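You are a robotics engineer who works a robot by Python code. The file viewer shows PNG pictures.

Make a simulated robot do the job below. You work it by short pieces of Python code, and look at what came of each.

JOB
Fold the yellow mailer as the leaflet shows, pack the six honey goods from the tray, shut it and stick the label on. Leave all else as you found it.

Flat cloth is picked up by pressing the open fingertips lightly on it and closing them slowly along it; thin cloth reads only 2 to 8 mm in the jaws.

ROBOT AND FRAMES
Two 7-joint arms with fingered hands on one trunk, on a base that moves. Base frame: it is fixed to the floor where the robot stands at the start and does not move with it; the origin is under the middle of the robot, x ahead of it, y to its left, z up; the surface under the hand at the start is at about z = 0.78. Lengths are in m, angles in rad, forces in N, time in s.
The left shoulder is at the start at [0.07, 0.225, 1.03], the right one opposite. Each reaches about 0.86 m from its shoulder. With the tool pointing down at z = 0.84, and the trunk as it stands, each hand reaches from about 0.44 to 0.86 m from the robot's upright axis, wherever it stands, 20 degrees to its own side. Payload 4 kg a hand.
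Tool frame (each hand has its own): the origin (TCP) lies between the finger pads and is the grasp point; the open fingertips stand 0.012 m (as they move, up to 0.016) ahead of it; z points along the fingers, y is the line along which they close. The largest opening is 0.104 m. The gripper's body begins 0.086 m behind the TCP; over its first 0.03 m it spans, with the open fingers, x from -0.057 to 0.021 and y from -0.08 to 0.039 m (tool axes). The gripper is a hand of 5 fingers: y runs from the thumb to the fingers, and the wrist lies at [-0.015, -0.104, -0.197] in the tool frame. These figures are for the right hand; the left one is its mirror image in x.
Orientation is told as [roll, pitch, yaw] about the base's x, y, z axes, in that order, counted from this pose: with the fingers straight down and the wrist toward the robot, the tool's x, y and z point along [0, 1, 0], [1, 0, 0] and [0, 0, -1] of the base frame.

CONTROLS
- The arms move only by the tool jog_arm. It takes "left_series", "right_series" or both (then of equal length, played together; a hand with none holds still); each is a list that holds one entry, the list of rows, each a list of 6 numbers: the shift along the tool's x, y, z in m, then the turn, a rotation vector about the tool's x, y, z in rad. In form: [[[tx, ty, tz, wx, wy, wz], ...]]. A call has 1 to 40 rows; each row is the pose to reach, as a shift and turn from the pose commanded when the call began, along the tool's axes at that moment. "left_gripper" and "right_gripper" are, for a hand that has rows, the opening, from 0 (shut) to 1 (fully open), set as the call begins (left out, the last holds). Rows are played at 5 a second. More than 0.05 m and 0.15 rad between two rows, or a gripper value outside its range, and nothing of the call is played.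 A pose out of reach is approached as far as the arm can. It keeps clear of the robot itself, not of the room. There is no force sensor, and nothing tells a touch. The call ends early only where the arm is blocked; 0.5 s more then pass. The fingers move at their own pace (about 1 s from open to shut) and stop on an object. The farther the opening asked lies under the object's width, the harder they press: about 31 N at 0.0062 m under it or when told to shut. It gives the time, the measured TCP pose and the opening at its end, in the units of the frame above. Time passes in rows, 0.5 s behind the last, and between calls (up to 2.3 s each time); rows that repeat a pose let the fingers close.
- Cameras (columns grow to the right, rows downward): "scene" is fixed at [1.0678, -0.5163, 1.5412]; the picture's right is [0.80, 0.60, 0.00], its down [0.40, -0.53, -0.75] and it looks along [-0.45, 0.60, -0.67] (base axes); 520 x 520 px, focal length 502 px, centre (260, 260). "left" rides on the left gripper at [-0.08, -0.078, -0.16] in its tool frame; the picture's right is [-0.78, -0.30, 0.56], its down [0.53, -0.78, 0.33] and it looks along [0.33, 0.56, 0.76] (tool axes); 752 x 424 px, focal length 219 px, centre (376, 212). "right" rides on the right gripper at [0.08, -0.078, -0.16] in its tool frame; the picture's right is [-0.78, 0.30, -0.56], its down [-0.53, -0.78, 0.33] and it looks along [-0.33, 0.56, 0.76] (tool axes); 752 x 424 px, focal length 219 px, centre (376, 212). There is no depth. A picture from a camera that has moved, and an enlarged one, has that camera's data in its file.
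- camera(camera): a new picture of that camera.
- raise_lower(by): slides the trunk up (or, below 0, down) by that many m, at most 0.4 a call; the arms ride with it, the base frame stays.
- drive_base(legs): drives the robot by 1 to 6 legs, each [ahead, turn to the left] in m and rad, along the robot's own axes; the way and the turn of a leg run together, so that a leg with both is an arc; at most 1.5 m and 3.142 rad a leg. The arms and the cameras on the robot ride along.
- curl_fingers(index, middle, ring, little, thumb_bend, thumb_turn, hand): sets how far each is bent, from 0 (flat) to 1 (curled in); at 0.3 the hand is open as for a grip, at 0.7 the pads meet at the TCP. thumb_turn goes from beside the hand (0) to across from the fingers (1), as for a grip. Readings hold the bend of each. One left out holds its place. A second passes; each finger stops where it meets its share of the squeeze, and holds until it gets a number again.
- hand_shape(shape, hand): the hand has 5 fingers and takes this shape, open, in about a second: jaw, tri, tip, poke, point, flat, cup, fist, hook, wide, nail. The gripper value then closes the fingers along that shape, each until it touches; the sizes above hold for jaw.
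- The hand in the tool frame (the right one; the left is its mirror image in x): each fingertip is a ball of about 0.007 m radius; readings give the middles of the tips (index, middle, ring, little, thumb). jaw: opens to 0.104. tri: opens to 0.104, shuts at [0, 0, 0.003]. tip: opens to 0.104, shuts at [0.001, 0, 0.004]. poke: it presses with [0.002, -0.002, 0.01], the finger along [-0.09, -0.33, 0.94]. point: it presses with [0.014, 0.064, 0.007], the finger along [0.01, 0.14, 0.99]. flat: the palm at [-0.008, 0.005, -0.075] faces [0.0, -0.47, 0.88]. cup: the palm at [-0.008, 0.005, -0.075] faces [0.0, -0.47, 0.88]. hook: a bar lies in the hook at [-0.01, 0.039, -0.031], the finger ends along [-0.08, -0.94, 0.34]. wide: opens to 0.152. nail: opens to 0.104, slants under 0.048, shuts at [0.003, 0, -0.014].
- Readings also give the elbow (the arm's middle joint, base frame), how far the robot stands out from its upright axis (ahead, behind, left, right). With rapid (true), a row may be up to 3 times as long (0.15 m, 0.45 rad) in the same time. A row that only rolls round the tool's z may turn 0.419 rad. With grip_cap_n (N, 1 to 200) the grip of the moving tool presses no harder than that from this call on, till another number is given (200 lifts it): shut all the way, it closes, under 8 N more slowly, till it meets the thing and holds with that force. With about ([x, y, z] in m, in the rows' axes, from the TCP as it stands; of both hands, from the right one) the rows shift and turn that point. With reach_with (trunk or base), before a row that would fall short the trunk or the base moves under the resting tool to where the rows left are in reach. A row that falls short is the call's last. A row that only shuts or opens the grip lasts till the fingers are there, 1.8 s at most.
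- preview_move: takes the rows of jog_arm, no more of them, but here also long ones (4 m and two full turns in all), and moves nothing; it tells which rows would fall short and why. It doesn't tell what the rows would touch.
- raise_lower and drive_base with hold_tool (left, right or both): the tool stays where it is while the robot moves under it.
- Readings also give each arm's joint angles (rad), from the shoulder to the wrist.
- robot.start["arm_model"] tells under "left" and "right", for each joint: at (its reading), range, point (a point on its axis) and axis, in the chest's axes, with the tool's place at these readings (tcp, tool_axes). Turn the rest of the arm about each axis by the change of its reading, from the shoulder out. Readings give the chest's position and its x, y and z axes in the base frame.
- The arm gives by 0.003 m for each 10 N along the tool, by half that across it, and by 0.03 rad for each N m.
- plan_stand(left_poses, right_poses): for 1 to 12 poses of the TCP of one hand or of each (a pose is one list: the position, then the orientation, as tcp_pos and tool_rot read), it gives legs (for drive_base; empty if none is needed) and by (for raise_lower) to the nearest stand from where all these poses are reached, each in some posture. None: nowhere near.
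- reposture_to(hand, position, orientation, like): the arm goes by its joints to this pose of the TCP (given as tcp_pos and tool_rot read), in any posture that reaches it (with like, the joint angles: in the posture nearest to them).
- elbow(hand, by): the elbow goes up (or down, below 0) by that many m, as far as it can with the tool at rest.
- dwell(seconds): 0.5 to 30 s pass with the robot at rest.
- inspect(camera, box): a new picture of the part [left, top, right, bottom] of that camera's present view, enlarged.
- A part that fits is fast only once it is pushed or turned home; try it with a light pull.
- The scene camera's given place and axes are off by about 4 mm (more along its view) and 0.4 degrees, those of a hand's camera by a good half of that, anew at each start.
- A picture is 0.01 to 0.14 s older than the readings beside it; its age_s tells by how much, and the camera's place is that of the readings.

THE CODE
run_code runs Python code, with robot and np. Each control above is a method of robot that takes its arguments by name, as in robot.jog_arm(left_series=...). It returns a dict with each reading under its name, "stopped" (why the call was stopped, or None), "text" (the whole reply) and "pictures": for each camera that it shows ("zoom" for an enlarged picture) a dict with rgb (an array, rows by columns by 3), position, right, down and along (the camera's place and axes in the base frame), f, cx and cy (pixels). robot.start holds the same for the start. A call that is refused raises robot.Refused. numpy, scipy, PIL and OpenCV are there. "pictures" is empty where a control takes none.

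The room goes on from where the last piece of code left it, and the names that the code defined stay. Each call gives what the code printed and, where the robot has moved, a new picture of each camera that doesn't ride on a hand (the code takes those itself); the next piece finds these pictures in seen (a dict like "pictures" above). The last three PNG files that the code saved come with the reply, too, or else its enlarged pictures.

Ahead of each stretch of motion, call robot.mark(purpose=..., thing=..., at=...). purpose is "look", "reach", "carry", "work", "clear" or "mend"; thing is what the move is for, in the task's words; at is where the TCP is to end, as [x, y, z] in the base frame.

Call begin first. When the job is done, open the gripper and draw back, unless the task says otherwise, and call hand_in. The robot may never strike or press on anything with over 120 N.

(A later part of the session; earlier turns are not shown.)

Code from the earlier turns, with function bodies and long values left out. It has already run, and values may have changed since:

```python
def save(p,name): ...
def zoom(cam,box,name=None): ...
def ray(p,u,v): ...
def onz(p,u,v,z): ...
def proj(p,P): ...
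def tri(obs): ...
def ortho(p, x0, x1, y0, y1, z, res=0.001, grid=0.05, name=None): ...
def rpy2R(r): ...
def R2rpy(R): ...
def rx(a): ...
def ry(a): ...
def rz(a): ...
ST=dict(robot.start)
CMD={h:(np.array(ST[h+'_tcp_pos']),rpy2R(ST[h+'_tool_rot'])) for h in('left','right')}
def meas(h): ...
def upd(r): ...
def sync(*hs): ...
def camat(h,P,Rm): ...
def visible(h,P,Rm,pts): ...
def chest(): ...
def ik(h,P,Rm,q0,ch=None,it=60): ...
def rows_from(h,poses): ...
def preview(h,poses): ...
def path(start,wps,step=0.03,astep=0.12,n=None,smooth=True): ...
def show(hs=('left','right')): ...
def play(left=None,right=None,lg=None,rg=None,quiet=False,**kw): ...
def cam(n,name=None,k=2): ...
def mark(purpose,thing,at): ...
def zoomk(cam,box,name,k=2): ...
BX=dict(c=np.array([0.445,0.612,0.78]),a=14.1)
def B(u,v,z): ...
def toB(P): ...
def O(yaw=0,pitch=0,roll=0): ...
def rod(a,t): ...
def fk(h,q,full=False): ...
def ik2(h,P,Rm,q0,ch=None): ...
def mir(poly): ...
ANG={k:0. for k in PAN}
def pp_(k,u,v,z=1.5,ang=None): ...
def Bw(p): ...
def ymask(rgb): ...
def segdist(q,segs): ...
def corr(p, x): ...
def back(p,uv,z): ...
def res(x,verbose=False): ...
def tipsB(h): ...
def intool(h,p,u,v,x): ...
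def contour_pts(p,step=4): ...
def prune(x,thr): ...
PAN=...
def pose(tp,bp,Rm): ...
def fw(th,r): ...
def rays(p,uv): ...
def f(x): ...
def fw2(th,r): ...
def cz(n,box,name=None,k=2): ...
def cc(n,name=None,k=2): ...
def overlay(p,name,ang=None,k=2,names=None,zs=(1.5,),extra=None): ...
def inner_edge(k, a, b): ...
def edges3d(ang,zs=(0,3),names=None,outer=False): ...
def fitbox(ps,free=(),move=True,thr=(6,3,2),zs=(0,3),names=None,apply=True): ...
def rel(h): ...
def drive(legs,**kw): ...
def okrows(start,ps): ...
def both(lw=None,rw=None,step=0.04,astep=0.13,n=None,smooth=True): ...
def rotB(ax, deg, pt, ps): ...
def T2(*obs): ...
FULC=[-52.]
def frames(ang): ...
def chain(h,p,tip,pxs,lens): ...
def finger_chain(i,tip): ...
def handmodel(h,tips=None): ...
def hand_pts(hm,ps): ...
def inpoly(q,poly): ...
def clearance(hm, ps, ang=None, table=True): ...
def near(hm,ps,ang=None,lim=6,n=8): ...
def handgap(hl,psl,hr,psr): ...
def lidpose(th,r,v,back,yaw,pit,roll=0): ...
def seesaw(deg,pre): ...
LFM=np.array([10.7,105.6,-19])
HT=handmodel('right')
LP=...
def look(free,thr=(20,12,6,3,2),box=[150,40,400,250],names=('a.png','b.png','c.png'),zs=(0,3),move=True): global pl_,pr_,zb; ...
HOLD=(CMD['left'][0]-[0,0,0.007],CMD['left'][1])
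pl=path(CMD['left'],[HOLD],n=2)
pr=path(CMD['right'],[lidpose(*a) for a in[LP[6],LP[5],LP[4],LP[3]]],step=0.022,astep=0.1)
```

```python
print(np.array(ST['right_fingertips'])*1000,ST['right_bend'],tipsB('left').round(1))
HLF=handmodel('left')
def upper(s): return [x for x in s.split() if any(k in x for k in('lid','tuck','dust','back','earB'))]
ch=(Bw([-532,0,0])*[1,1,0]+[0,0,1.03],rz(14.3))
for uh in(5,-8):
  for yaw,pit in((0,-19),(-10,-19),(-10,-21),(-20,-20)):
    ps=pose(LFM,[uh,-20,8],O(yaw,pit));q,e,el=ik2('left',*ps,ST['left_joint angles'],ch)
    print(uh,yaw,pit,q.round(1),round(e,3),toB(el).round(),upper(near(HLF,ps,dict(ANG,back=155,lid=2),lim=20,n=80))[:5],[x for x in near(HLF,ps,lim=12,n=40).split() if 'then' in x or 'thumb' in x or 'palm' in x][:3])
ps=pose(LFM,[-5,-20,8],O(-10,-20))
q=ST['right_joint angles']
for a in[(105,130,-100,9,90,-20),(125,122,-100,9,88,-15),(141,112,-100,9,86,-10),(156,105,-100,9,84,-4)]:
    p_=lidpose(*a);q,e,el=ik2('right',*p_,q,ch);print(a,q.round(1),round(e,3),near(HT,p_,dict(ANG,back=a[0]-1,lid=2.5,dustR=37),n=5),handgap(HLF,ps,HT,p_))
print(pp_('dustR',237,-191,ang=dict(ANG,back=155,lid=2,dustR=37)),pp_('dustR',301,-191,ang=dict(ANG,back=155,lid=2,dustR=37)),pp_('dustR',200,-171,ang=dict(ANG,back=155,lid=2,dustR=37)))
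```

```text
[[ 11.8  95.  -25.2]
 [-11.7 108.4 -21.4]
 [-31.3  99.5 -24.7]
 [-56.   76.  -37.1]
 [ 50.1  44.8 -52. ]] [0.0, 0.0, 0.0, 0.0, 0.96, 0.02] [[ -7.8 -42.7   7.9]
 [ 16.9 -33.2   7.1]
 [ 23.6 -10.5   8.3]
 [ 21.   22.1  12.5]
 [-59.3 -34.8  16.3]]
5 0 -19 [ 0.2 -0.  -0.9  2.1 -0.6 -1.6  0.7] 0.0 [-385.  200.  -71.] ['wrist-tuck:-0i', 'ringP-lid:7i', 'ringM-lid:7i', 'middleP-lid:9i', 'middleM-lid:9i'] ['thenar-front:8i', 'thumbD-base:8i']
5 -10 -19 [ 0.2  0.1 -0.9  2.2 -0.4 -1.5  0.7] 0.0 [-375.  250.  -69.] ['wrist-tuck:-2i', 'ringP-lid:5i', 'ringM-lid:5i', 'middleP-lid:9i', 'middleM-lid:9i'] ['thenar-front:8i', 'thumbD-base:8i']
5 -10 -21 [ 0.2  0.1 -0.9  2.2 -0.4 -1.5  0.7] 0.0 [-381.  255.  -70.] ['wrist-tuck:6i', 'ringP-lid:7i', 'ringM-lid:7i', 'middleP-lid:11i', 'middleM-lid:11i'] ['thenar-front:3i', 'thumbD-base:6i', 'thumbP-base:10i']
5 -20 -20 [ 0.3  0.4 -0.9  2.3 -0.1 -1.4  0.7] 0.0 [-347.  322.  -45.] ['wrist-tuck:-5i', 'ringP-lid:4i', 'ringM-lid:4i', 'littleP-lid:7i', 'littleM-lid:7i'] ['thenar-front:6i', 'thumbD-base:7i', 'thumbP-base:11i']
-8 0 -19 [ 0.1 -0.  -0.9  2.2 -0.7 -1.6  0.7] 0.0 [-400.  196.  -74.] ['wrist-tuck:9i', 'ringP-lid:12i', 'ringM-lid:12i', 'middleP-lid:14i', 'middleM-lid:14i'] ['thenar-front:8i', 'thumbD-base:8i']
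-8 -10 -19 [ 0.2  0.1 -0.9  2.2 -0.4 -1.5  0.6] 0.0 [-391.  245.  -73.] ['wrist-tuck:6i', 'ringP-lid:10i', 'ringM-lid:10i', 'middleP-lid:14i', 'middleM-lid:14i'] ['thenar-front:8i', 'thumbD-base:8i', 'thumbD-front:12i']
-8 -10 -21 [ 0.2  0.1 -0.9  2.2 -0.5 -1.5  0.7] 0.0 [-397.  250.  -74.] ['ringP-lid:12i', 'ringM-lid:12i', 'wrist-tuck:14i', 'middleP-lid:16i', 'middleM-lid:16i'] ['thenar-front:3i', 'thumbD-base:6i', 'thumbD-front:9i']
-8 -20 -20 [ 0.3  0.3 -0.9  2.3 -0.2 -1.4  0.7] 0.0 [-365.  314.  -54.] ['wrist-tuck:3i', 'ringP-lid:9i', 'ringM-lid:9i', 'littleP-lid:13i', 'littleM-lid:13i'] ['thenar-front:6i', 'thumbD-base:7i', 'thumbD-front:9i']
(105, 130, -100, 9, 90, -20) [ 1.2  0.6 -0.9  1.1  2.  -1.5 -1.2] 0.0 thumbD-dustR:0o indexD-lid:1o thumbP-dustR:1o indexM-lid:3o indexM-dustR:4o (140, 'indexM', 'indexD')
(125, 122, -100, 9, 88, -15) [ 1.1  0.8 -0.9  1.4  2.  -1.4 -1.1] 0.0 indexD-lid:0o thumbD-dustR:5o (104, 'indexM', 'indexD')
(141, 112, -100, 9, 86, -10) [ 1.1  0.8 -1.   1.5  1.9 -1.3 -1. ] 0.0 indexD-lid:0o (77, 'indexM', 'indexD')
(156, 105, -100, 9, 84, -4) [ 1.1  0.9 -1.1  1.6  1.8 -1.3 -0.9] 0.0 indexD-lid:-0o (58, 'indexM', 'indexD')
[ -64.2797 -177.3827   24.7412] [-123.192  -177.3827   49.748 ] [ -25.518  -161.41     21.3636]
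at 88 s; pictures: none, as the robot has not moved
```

```python
print(BX,ANG,FULC)
show()
print(tipsB('left'),tipsB('right'))
```

```text
{'c': array([0.1943, 0.5667, 0.7802]), 'a': np.float64(14.931922458657644)} {'base': 0.0, 'front': 0, 'back': np.float64(78.74898804229476), 'lid': np.float64(-1.0439580006247542), 'tuck': 0, 'earFR': 0.0, 'earBR': 0.0, 'outR': 0.0, 'stripR': 0.0, 'inR': 0.0, 'dustR': np.float64(41.341393385881055), 'earFL': 0.0, 'earBL': 0.0, 'outL': 0.0, 'stripL': 0.0, 'inL': 0.0, 'dustL': 0, 'tilt': 0, 'roll': 0.0} [-52.0]
left tcp [0.1306 0.5714 0.733 ] rpy [  0.3 -19.7 -26.9] err mm [ 3.3 -0.9  6.8] deg [-1.  -2.5  0.1] gap 0.0962 q [ 0.44  0.74 -1.03  2.42  0.22 -1.07  0.67]
right tcp [0.3874 0.4364 0.8541] rpy [  0.1 -23.8 109. ] err mm [1.4 0.4 0.6] deg [-0.2  0.   0.2] gap 0.0548 q [ 1.38  0.69 -1.33  1.03  2.43 -1.38 -1.42]
[[ -7.7694 -42.6834   7.8995]
 [ 16.9122 -33.2126   7.1287]
 [ 23.5964 -10.4979   8.279 ]
 [ 20.9956  22.098   12.469 ]
 [-59.3101 -34.7867  16.2624]] [[ 135.7996  -99.9801  135.3623]
 [ 158.2438  -84.5233  137.2584]
 [ 178.4767  -92.5552  136.6445]
 [ 205.0327 -117.2055  138.4453]
 [ 101.7127 -159.35    139.6605]]
at 88 s; pictures: none, as the robot has not moved
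```

```python
s=cam('scene','s.png'); l=cam('left','l.png'); r=cam('right','r.png')
print(chest())
print(PAN.keys() if hasattr(PAN,'keys') else PAN)
print(PAN)
```

```text
(array([-0.2403,  0.4474,  1.0302]), array([[ 0.9683, -0.2498, -0.0007],
       [ 0.2498,  0.9683, -0.0001],
       [ 0.0007,  0.    ,  1.    ]]))
dict_keys(['base', 'front', 'back', 'lid', 'tuck', 'earFR', 'earBR', 'outR', 'stripR', 'inR', 'dustR', 'earFL', 'earBL', 'outL', 'stripL', 'inL', 'dustL'])
{'base': (None, None, None, [(-87.843, -134.232), (-87.843, 134.232), (87.843, 134.232), (87.843, -134.232)]), 'front': ('base', (-87.843, 0.0), (-1, 0), [(-87.843, -130.7775), (-163.84199999999998, -130.7775), (-163.84199999999998, -10.857), (-155.946, -7.896), (-152.98499999999999, 0.0), (-155.946, 7.896), (-163.84199999999998, 10.857), (-163.84199999999998, 130.7775), (-87.843, 130.7775)]), 'back': ('base', (87.843, 0.0), (1, 0), [(87.843, -130.7775), (163.84199999999998, -130.7775), (163.84199999999998, 130.7775), (87.843, 130.7775)]), 'lid': ('back', (163.84199999999998, 0.0), (1, 0), [(163.84199999999998, -123.375), (332.61899999999997, -123.375), (332.61899999999997, 123.375), (163.84199999999998, 123.375)]), 'tuck': ('lid', (332.61899999999997, 0.0), (1, 0), [(332.61899999999997, -117.453), (382.956, -117.453), (393.813, -114.492), (401.709, -106.596), (404.3739, -95.739), (404.3739, 95.739), (401.709, 106.596), (393.813, 114.492), (382.956, 117.453), (332.61899999999997, 117.453)]), 'earFR': ('front', (0.0, -130.7775), (0, -1), [(-90.804, -130.7775), (-90.804, -207.27), (-93.765, -212.20499999999998), (-145.089, -212.20499999999998), (-157.92, -185.556), (-160.881, -130.7775)]), 'earBR': ('back', (0.0, -130.7775), (0, -1), [(90.804, -130.7775), (90.804, -207.27), (93.765, -212.20499999999998),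 (145.089, -212.20499999999998), (157.92, -185.556), (160.881, -130.7775)]), 'outR': ('base', (0.0, -134.232), (0, -1), [(-87.34949999999999, -134.232), (-87.34949999999999, -212.20499999999998), (87.34949999999999, -212.20499999999998), (87.34949999999999, -134.232)]), 'stripR': ('outR', (0.0, -212.20499999999998), (0, -1), [(-80.4405, -212.20499999999998), (-80.4405, -220.101), (80.4405, -220.101), (80.4405, -212.20499999999998)]), 'inR': ('stripR', (0.0, -220.101), (0, -1), [(-80.4405, -220.101), (-80.4405, -294.6195), (-62.181, -294.6195), (-61.194, -297.5805), (-30.597, -297.5805), (-29.61, -294.6195), (29.61, -294.6195), (30.597, -297.5805), (61.194, -297.5805), (62.181, -294.6195), (80.4405, -294.6195), (80.4405, -220.101)]), 'dustR': ('lid', (0.0, -123.375), (0, -1), [(165.816, -123.375), (168.777, -135.219), (175.1925, -147.063), (187.53, -159.894), (201.34799999999998, -171.738), (218.127, -182.1015), (237.3735, -191.478), (301.5285, -191.478), (325.71, -123.375)]), 'earFL': ('front', (0.0, 130.7775), (0, 1), [(-90.804, 130.7775), (-90.804, 207.27), (-93.765, 212.20499999999998), (-145.089, 212.20499999999998), (-157.92, 185.556), (-160.881, 130.7775)]), 'earBL': ('back', (0.0, 130.7775), (0, 1), [(90.804, 130.7775), (90.804, 207.27), (93.765, 212.20499999999998), (145.089, 212.20499999999998), (157.92, 185.556), (160.881, 130.7775)]), 'outL': ('base', (0.0, 134.232), (0, 1), [(-87.34949999999999, 134.232), (-87.34949999999999, 212.20499999999998), (87.34949999999999, 212.20499999999998), (87.34949999999999, 134.232)]), 'stripL': ('outL', (0.0, 212.20499999999998), (0, 1), [(-80.4405, 212.20499999999998), (-80.4405, 220.101), (80.4405, 220.101), (80.4405, 212.20499999999998)]), 'inL': ('stripL', (0.0, 220.101), (0, 1), [(-80.4405, 220.101), (-80.4405, 294.6195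), (-62.181, 294.6195), (-61.194, 297.5805), (-30.597, 297.5805), (-29.61, 294.6195), (29.61, 294.6195), (30.597, 297.5805), (61.194, 297.5805), (62.181, 294.6195), (80.4405, 294.6195), (80.4405, 220.101)]), 'dustL': ('lid', (0.0, 123.375), (0, 1), [(165.816, 123.375), (168.777, 135.219), (175.1925, 147.063), (187.53, 159.894), (201.34799999999998, 171.738), (218.127, 182.1015), (237.3735, 191.478), (301.5285, 191.478), (325.71, 123.375)])}
at 88 s; pictures: s.png, l.png, r.png
```

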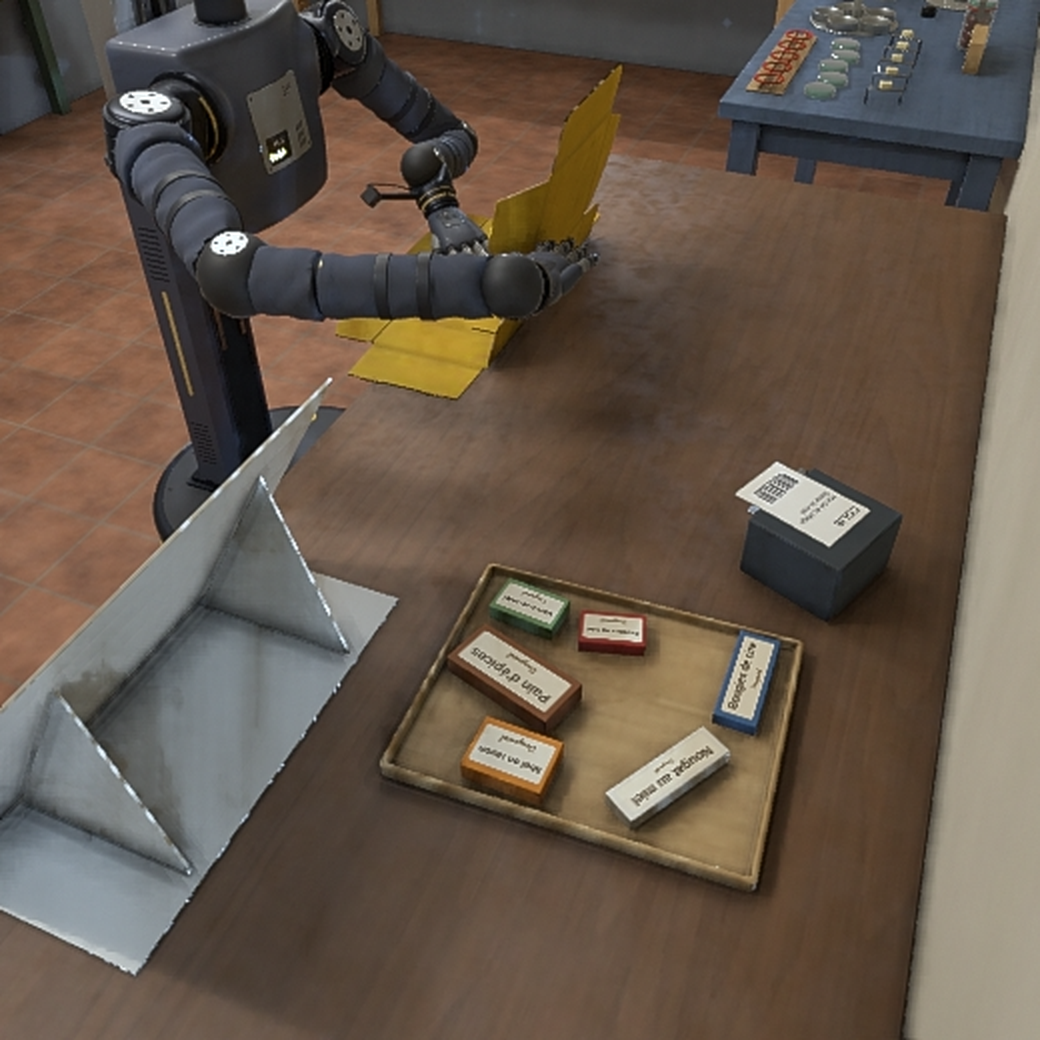

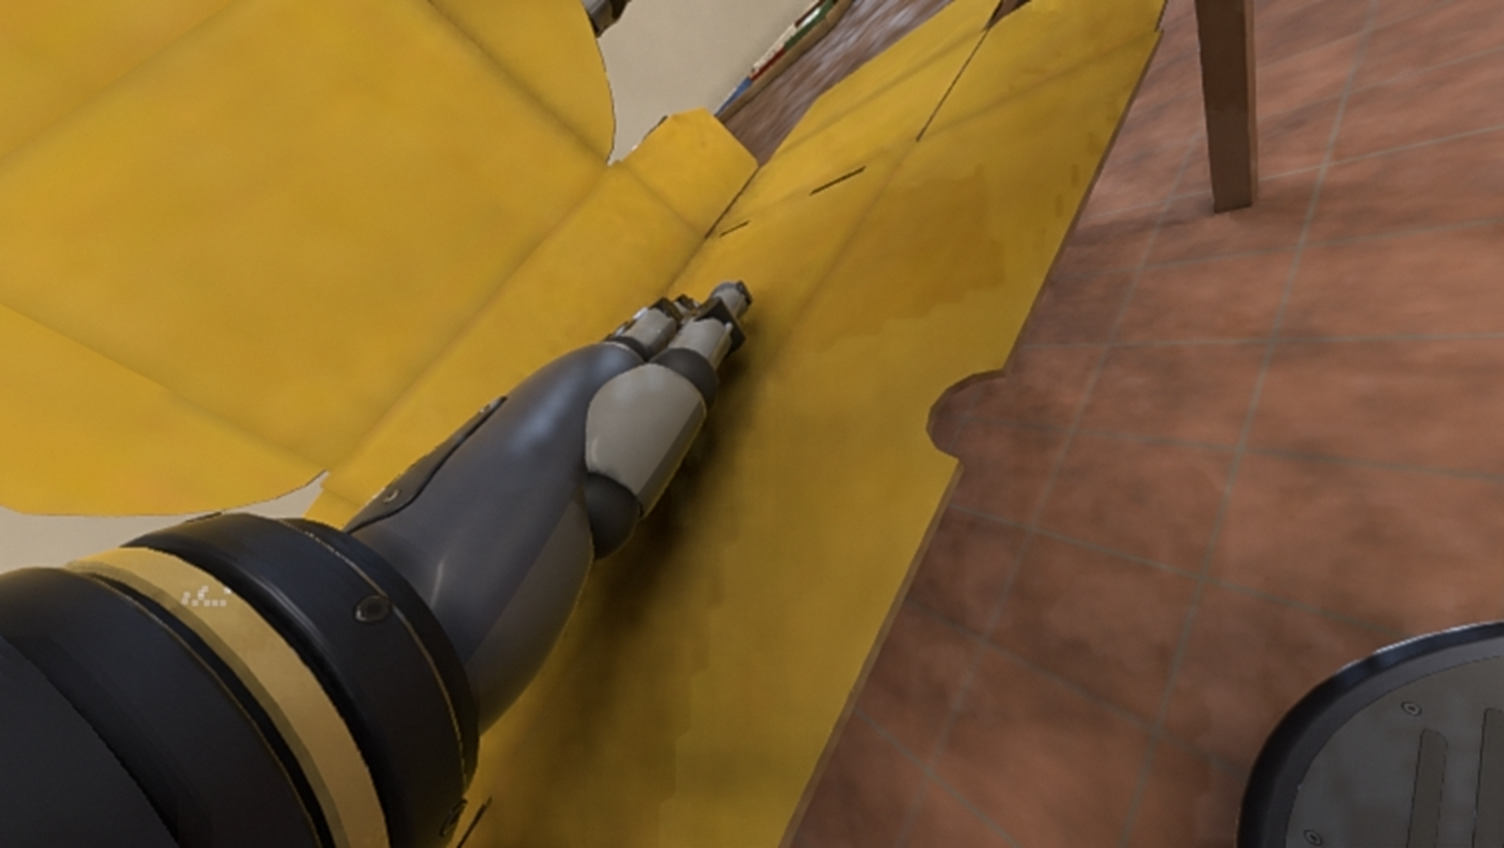

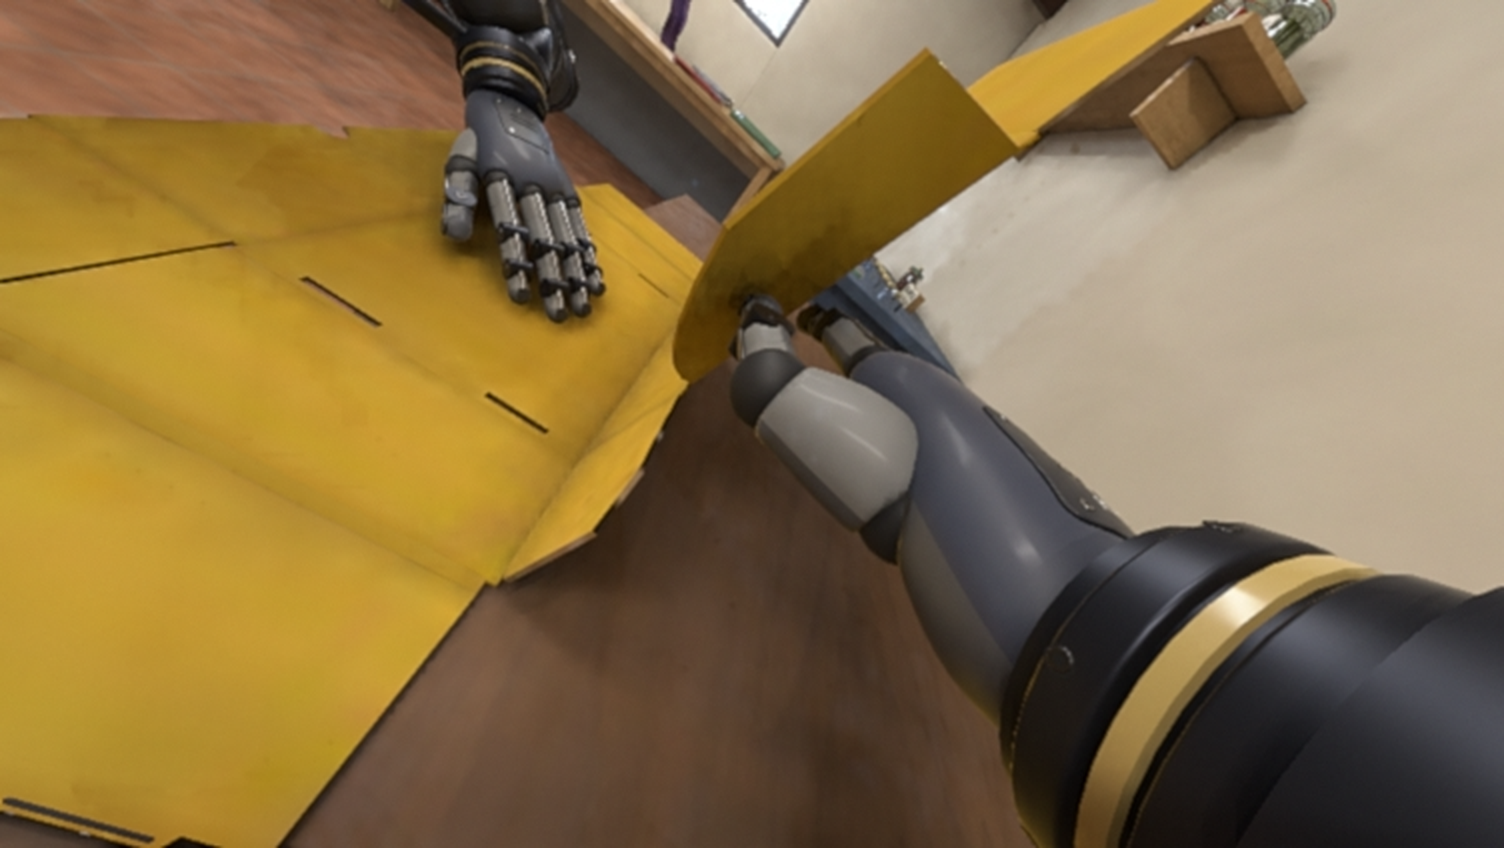

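```python
import dis
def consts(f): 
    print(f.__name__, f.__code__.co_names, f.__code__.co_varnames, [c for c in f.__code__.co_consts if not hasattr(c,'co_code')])
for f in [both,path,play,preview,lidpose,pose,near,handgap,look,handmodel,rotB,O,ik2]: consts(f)
print(CMD.keys(), CMD['right'])
print(ST.keys())
```

```text
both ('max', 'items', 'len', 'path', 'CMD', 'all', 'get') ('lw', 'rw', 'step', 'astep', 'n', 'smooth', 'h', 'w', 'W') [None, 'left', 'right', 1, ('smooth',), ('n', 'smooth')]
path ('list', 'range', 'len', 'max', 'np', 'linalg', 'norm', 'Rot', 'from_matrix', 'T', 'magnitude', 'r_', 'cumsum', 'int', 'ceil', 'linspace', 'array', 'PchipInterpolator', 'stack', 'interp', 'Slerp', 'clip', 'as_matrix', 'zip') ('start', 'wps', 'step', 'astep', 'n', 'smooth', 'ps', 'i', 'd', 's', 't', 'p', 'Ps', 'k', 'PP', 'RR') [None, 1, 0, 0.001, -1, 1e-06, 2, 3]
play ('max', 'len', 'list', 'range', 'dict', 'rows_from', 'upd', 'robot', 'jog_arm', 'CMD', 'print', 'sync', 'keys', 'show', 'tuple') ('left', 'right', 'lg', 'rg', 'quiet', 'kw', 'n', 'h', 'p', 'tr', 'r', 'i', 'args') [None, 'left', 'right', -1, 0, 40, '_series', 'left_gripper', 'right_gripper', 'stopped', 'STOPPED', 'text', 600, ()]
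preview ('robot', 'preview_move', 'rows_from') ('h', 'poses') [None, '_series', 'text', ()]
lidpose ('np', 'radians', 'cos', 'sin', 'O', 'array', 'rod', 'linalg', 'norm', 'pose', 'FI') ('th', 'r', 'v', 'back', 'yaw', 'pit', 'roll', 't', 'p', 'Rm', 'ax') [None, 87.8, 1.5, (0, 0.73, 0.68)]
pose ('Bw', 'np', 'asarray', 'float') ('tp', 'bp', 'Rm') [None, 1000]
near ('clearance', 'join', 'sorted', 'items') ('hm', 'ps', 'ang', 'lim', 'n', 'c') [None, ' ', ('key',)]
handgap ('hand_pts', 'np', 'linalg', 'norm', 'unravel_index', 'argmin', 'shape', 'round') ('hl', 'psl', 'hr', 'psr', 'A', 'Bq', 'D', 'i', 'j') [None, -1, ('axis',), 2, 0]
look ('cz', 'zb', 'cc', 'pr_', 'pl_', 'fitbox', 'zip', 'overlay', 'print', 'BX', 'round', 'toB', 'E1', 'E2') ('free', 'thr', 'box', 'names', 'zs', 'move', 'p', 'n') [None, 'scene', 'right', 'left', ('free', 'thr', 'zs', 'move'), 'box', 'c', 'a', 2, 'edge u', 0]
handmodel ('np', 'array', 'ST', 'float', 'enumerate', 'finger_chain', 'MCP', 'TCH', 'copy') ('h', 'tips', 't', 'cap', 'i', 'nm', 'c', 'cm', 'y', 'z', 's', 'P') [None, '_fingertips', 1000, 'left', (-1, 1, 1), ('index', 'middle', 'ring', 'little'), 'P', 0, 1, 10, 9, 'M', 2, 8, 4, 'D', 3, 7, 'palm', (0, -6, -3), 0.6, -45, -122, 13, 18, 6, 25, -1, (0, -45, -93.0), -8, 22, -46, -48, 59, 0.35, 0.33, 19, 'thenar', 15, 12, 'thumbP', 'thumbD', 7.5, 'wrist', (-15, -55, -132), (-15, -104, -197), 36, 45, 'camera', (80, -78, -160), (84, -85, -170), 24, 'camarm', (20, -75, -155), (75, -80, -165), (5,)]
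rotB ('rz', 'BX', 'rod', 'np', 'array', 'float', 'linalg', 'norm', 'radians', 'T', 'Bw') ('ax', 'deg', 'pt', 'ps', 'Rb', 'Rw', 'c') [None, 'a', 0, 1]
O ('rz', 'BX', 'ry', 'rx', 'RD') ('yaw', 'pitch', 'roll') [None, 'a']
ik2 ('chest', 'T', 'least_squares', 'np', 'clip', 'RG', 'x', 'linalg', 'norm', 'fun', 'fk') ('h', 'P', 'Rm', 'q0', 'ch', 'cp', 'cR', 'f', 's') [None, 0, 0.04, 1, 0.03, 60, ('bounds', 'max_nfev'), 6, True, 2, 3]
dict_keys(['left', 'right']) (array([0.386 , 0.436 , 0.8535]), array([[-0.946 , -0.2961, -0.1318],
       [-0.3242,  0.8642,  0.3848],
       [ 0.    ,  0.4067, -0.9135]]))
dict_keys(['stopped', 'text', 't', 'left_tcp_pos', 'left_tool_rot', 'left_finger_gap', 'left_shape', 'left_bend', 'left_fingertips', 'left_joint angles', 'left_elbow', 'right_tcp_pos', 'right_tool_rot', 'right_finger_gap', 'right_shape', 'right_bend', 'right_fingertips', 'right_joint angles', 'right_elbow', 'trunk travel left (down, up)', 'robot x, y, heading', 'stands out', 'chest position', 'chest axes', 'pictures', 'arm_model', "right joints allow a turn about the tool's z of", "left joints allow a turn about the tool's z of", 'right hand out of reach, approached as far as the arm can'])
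at 88 s; pictures: none, as the robot has not moved
```

```python
ps=path(CMD['right'],[lidpose(90,135,-100,10,92,-22),lidpose(105,130,-100,9,90,-20)],step=0.03)
print(len(ps),preview('right',ps))
mark('work','mailer back wall',ps[-1][0])
play(right=ps)
print(tipsB('left')[1],tipsB('right')[:2])
```

```text
3 every row is in reach
right fingertips at the last pose, as now bent (base frame): [[0.281, 0.487, 0.91], [0.3, 0.505, 0.912], [0.323, 0.501, 0.911], [0.352, 0.482, 0.915], [0.264, 0.424, 0.918]]
right tcp [0.314  0.4116 0.8539] rpy [  0.1 -20.5 104.7] err mm [ 0.8  0.6 -0.7] deg [ 0.5  0.2 -0.2] gap 0.0504 q [ 1.39  0.97 -1.4   1.53  2.4  -1.13 -1.24]
[ 17.0628 -34.3576   6.5057] [[  64.1925 -100.515   130.6015]
 [  87.7358  -86.705   131.7158]]
at 89 s; pictures: scene
```

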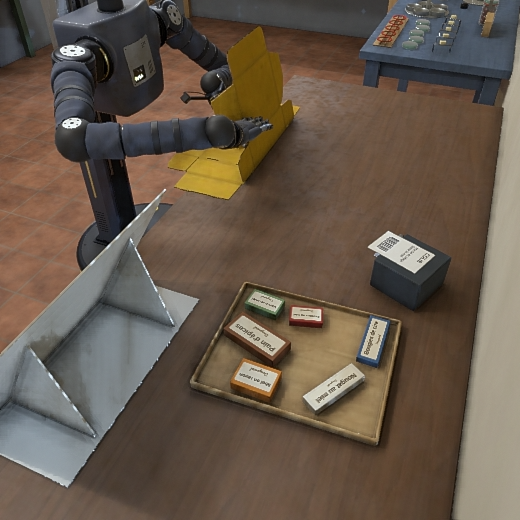

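```python
m0={h:meas(h) for h in ('left','right')}
mark('work','mailer back wall',CMD['right'][0])
r=robot.drive_base(legs=[[-0.08,0]],hold_tool='both'); upd(r)
print(r['stopped']); 
show()
for h in m0: print(h,(meas(h)[0]-m0[h][0])*1000)
print(tipsB('left'),tipsB('right')[:2]); print(toB(chest()[0]))
```

```text
None
left tcp [0.1303 0.5721 0.734 ] rpy [  0.3 -19.5 -27. ] err mm [ 3.  -0.2  7.8] deg [-0.8 -2.4  0.1] gap 0.0962 q [ 0.6   0.69 -1.    2.19  0.42 -0.96  0.57]
right tcp [0.3135 0.4114 0.8538] rpy [ -0.1 -20.1 105. ] err mm [ 0.3  0.4 -0.8] deg [ 0.1 -0.1 -0. ] gap 0.0505 q [ 1.41  0.73 -1.36  1.11  2.37 -1.3  -1.34]
left [-0.8  1.8  1.4]
right [-0.5 -0.2 -0.1]
[[ -7.8696 -42.6199   8.9624]
 [ 16.3697 -31.9577   8.097 ]
 [ 24.5481 -10.3033   9.3004]
 [ 20.9824  22.6363  13.3412]
 [-59.355  -34.2051  17.1097]] [[  63.2614 -100.2176  129.9058]
 [  86.7607  -86.3303  130.9891]]
[-530.475    -2.1769  251.2   ]
at 92 s; pictures: scene
```

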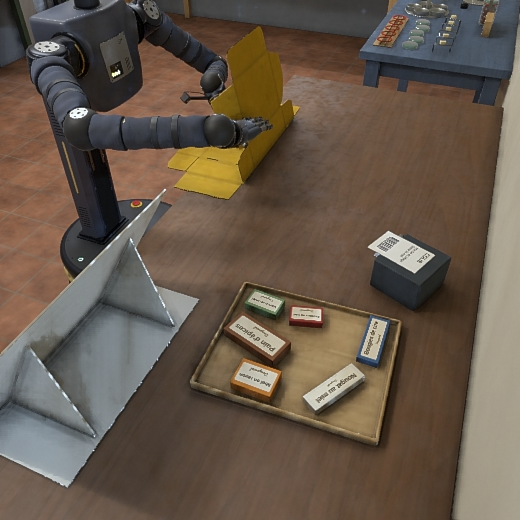

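```python
print(np.array(ST['left_fingertips'])*1000, ST['left_bend'])
print(np.array(ST['right_fingertips'])*1000, ST['right_bend'])
ANG['back']=105
look(('back','lid','dustR'))
print(ANG['back'],ANG['lid'],ANG['dustR'])
```

```text
[[-12.6  95.8 -24.7]
 [ 11.5 105.8 -20.1]
 [ 33.1  98.3 -23.9]
 [ 55.3  76.4 -35.8]
 [-40.6  57.1 -47.2]] [0.0, 0.0, 0.0, 0.0, 0.7, 0.0]
[[ 11.8  95.  -25.2]
 [-11.7 108.4 -21.4]
 [-31.3  99.5 -24.7]
 [-56.   76.  -37.1]
 [ 43.4  45.8 -51.8]] [0.0, 0.0, 0.0, 0.0, 1.0, 0.0]
fit dxy,da [ 0.01  1.22 -0.06] {'back': 104.3, 'lid': 0.5, 'dustR': 54.5} n [247, 311, 195] of [333, 516, 487] med 0.45
box [0.1943 0.5679 0.7802] 14.87 edge u -39.0 -35.0
104.3160640300891 0.5389287928858406 54.5168021642812
at 92 s; pictures: a.png, b.png, c.png
```

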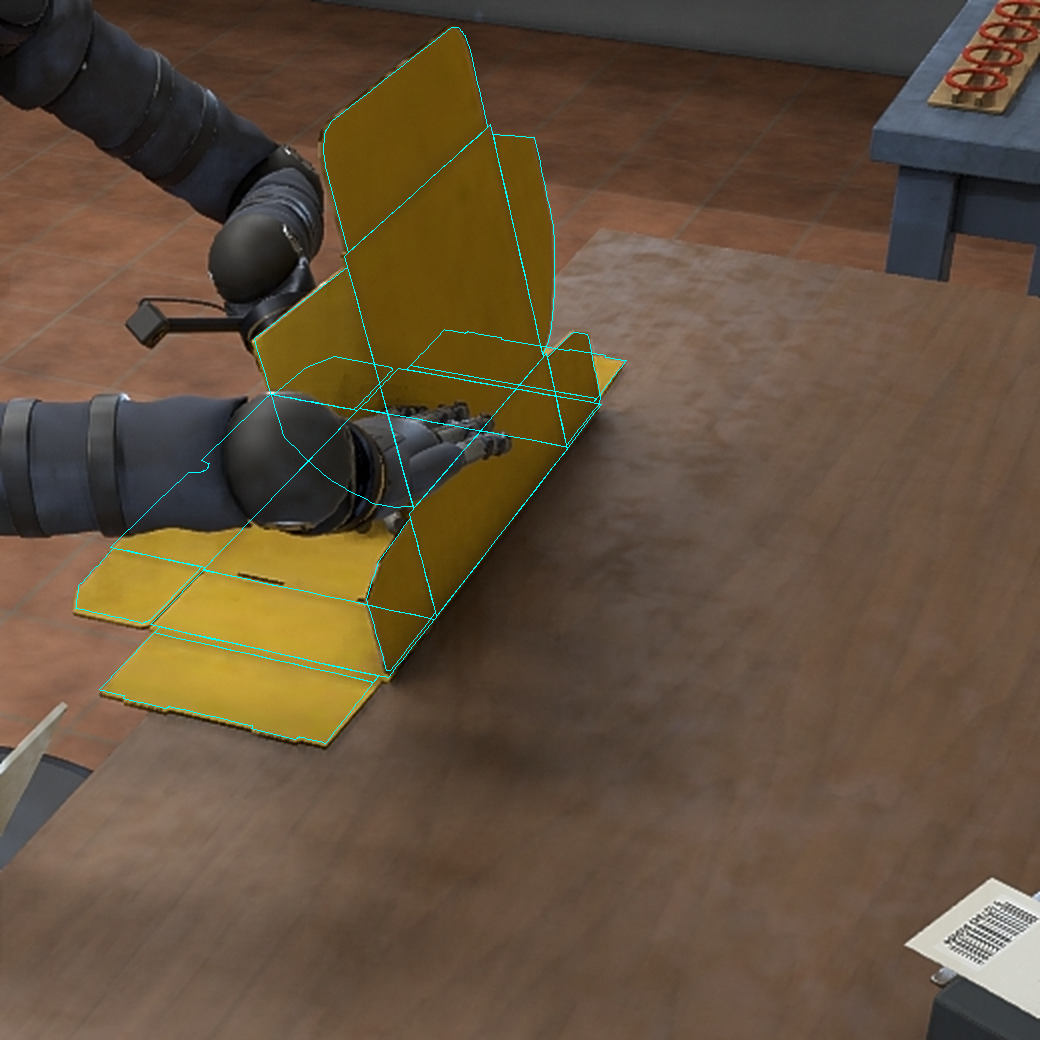

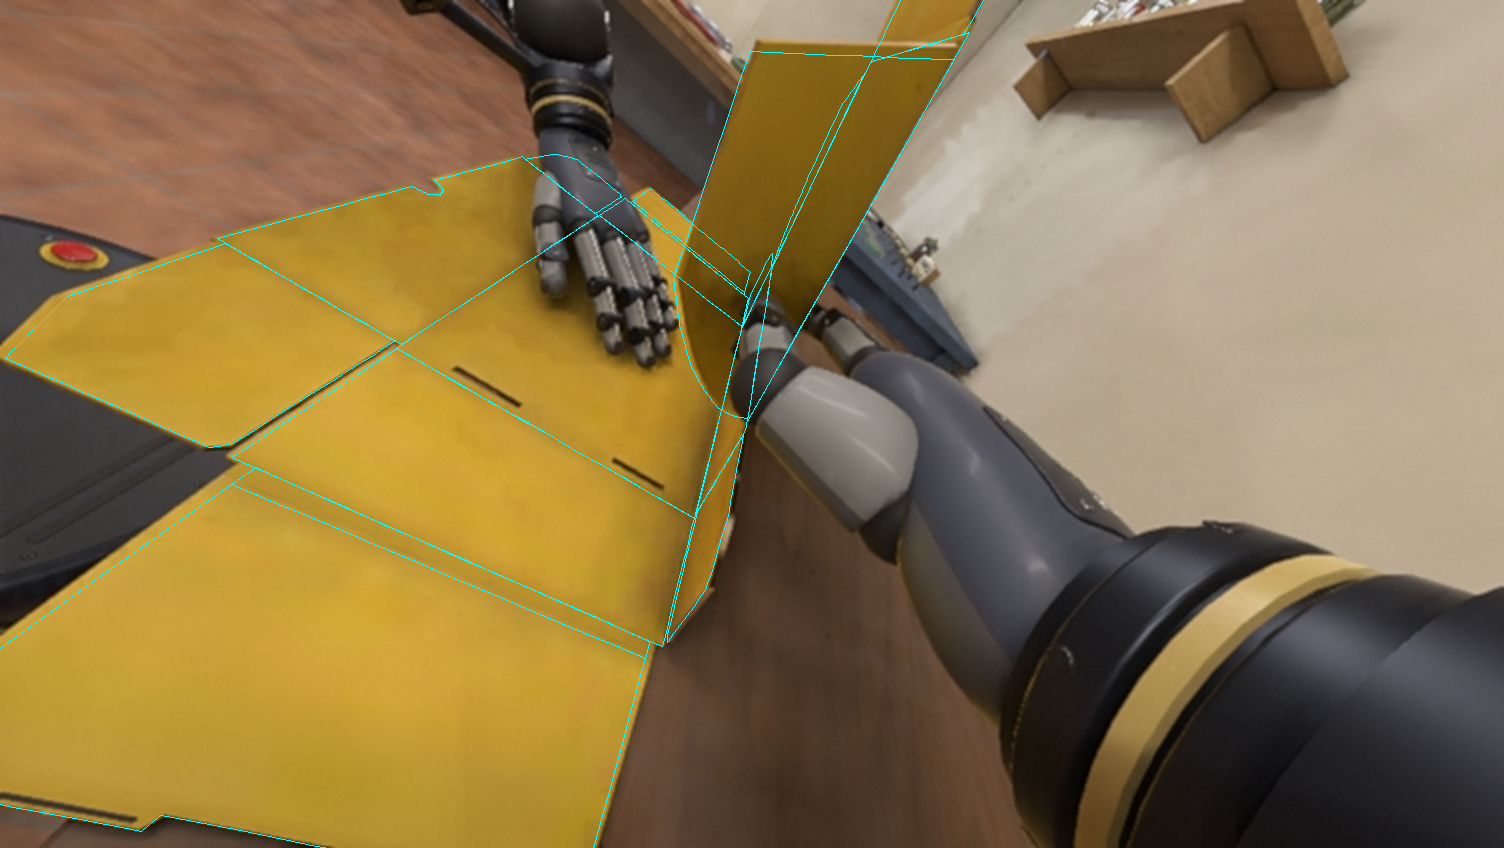

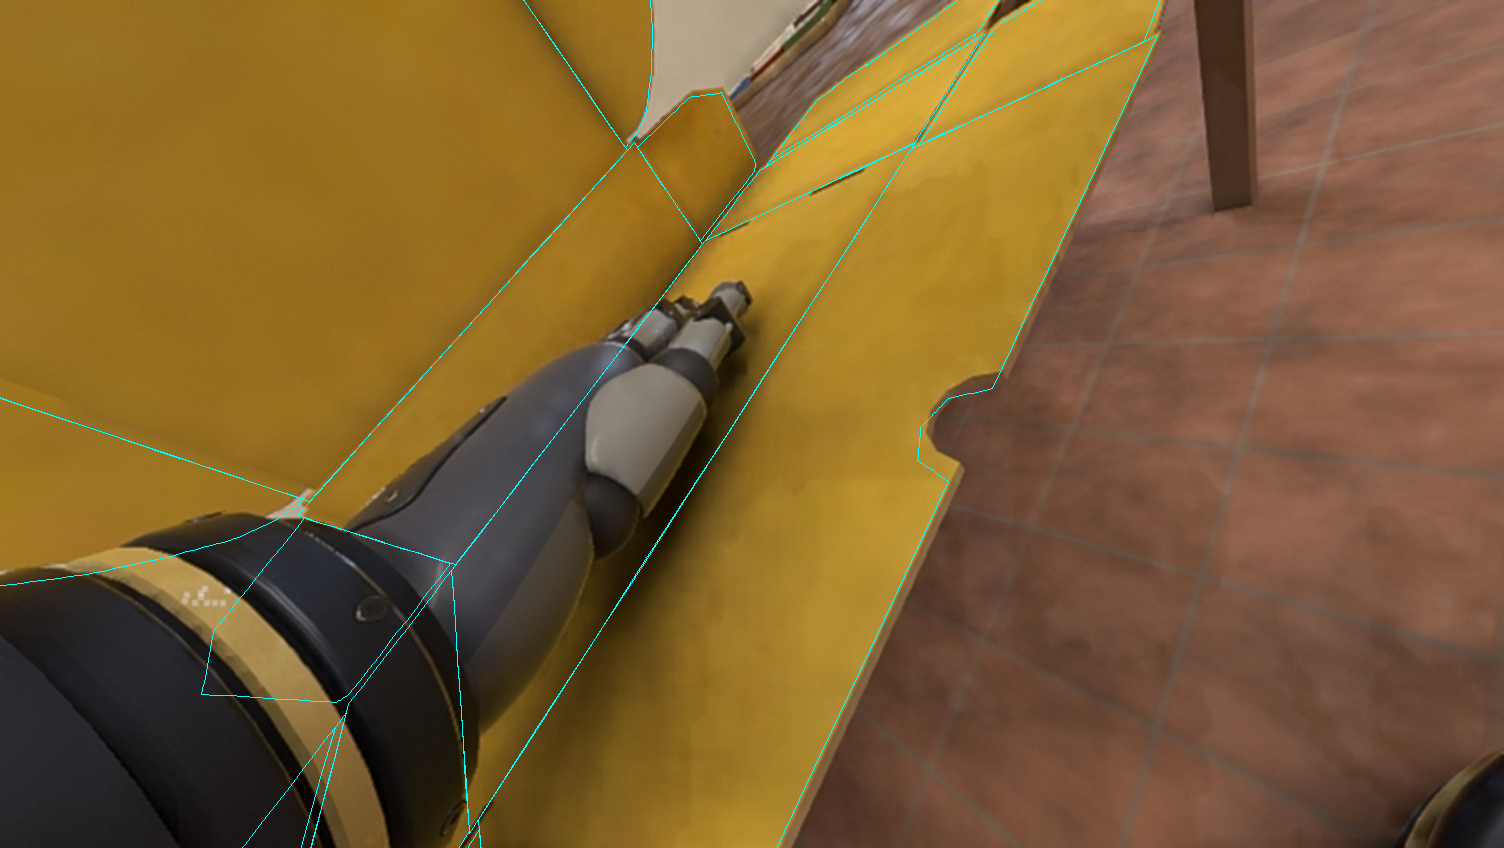

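```python
FULC[0]=-37.
CMD['left']=m0['left']; sync('right')
Lh=pose(LFM,[-6,-20,3],O(-10,-20))
lp=path(CMD['left'],[Lh],step=0.02,astep=0.1)
print(len(lp),preview('left',lp))
RW=[lidpose(125,122,-100,9,88,-15),lidpose(141,112,-100,9,86,-10),lidpose(156,105,-100,9,84,-4)]
rp=path(CMD['right'],RW,step=0.02)
print(len(rp),preview('right',rp))
HT=handmodel('right')
for th,ps in zip((125,141,155),RW):
    a=dict(ANG); a['back']=th
    print(th,'L',near(HLF,Lh,a,lim=15)); print('   R',near(HT,ps,a,lim=12)); print('   gap',handgap(HLF,Lh,HT,ps))
```

```text
6 every row is in reach
left fingertips at the last pose, as now bent (base frame): [[0.184, 0.525, 0.786], [0.194, 0.548, 0.784], [0.183, 0.57, 0.786], [0.156, 0.589, 0.79], [0.142, 0.493, 0.793]]
5 every row is in reach
right fingertips at the last pose, as now bent (base frame): [[0.216, 0.471, 0.833], [0.236, 0.486, 0.831], [0.259, 0.481, 0.833], [0.285, 0.461, 0.843], [0.192, 0.415, 0.856]]
125 L middleD-base:-6i indexD-base:-5i ringD-base:-5i middleD-table:-4i indexD-table:-3i ringD-table:-3i littleD-base:-1i thenar-front:1i
   R indexD-lid:2o indexM-lid:8o thumbD-dustR:10o indexM-dustR:11o
   gap (109, 'indexM', 'indexD')
141 L middleD-base:-6i indexD-base:-5i ringD-base:-5i middleD-table:-4i indexD-table:-3i ringD-table:-3i littleD-base:-1i thenar-front:1i
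   R indexD-lid:2o indexM-lid:12o
   gap (81, 'indexM', 'indexD')
155 L middleD-base:-6i indexD-base:-5i ringD-base:-5i middleD-table:-4i indexD-table:-3i ringD-table:-3i littleD-base:-1i thenar-front:1i
   R indexD-lid:0o middleD-lid:8o middleD-back:9o
   gap (62, 'indexM', 'indexD')
at 92 s; pictures: scene
```

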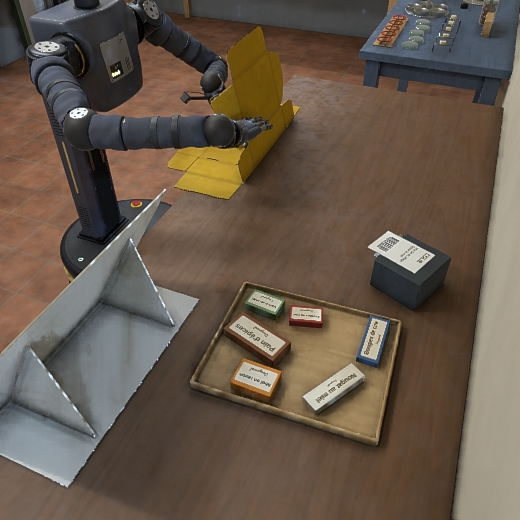

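```python
mark('work','mailer base',Lh[0])
play(left=lp)
print(tipsB('left')); print(np.array(ST['left_fingertips'])*1000)
```

```text
left tcp [0.1028 0.5294 0.7339] rpy [  0.2 -21.1   4.8] err mm [0.6 0.9 4.7] deg [ 0.3 -1.1 -0.1] gap 0.0002 q [ 0.39  0.3  -1.09  2.25 -0.34 -1.57  0.93]
[[-21.8031 -40.2612  11.6136]
 [ -7.1148 -19.7995   7.6334]
 [-11.8544   4.4942   9.9361]
 [-31.2595  30.3645  14.801 ]
 [-69.772  -60.214   18.2041]]
[[-12.6  95.5 -25.2]
 [ 10.1 104.2 -17.5]
 [ 33.2  96.7 -22.8]
 [ 55.3  76.4 -35.8]
 [-40.6  57.1 -47.2]]
at 93 s; pictures: scene
```

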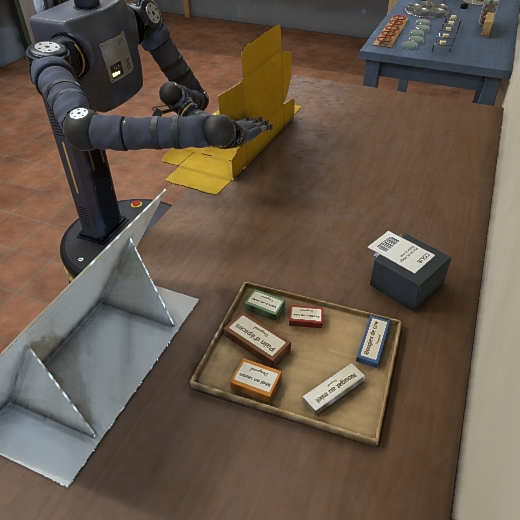

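```python
BX0=dict(c=BX['c'].copy(),a=BX['a'])
BX['a']-=6; ANG['back']=95
look(('back','lid','dustR'),thr=(40,30,20,12,6,3,2))
print(ANG['back'],ANG['lid'],ANG['dustR'])
```

```text
fit dxy,da [-20.08   7.8    1.99] {'back': 92.0, 'lid': 1.4, 'dustR': 45.8} n [232, 285, 210] of [347, 483, 417] med 0.44
box [0.1742 0.5757 0.7802] 10.86 edge u -5.0 -38.0
91.99194261438625 1.413875558795628 45.77030343476678
at 93 s; pictures: a.png, b.png, c.png
```

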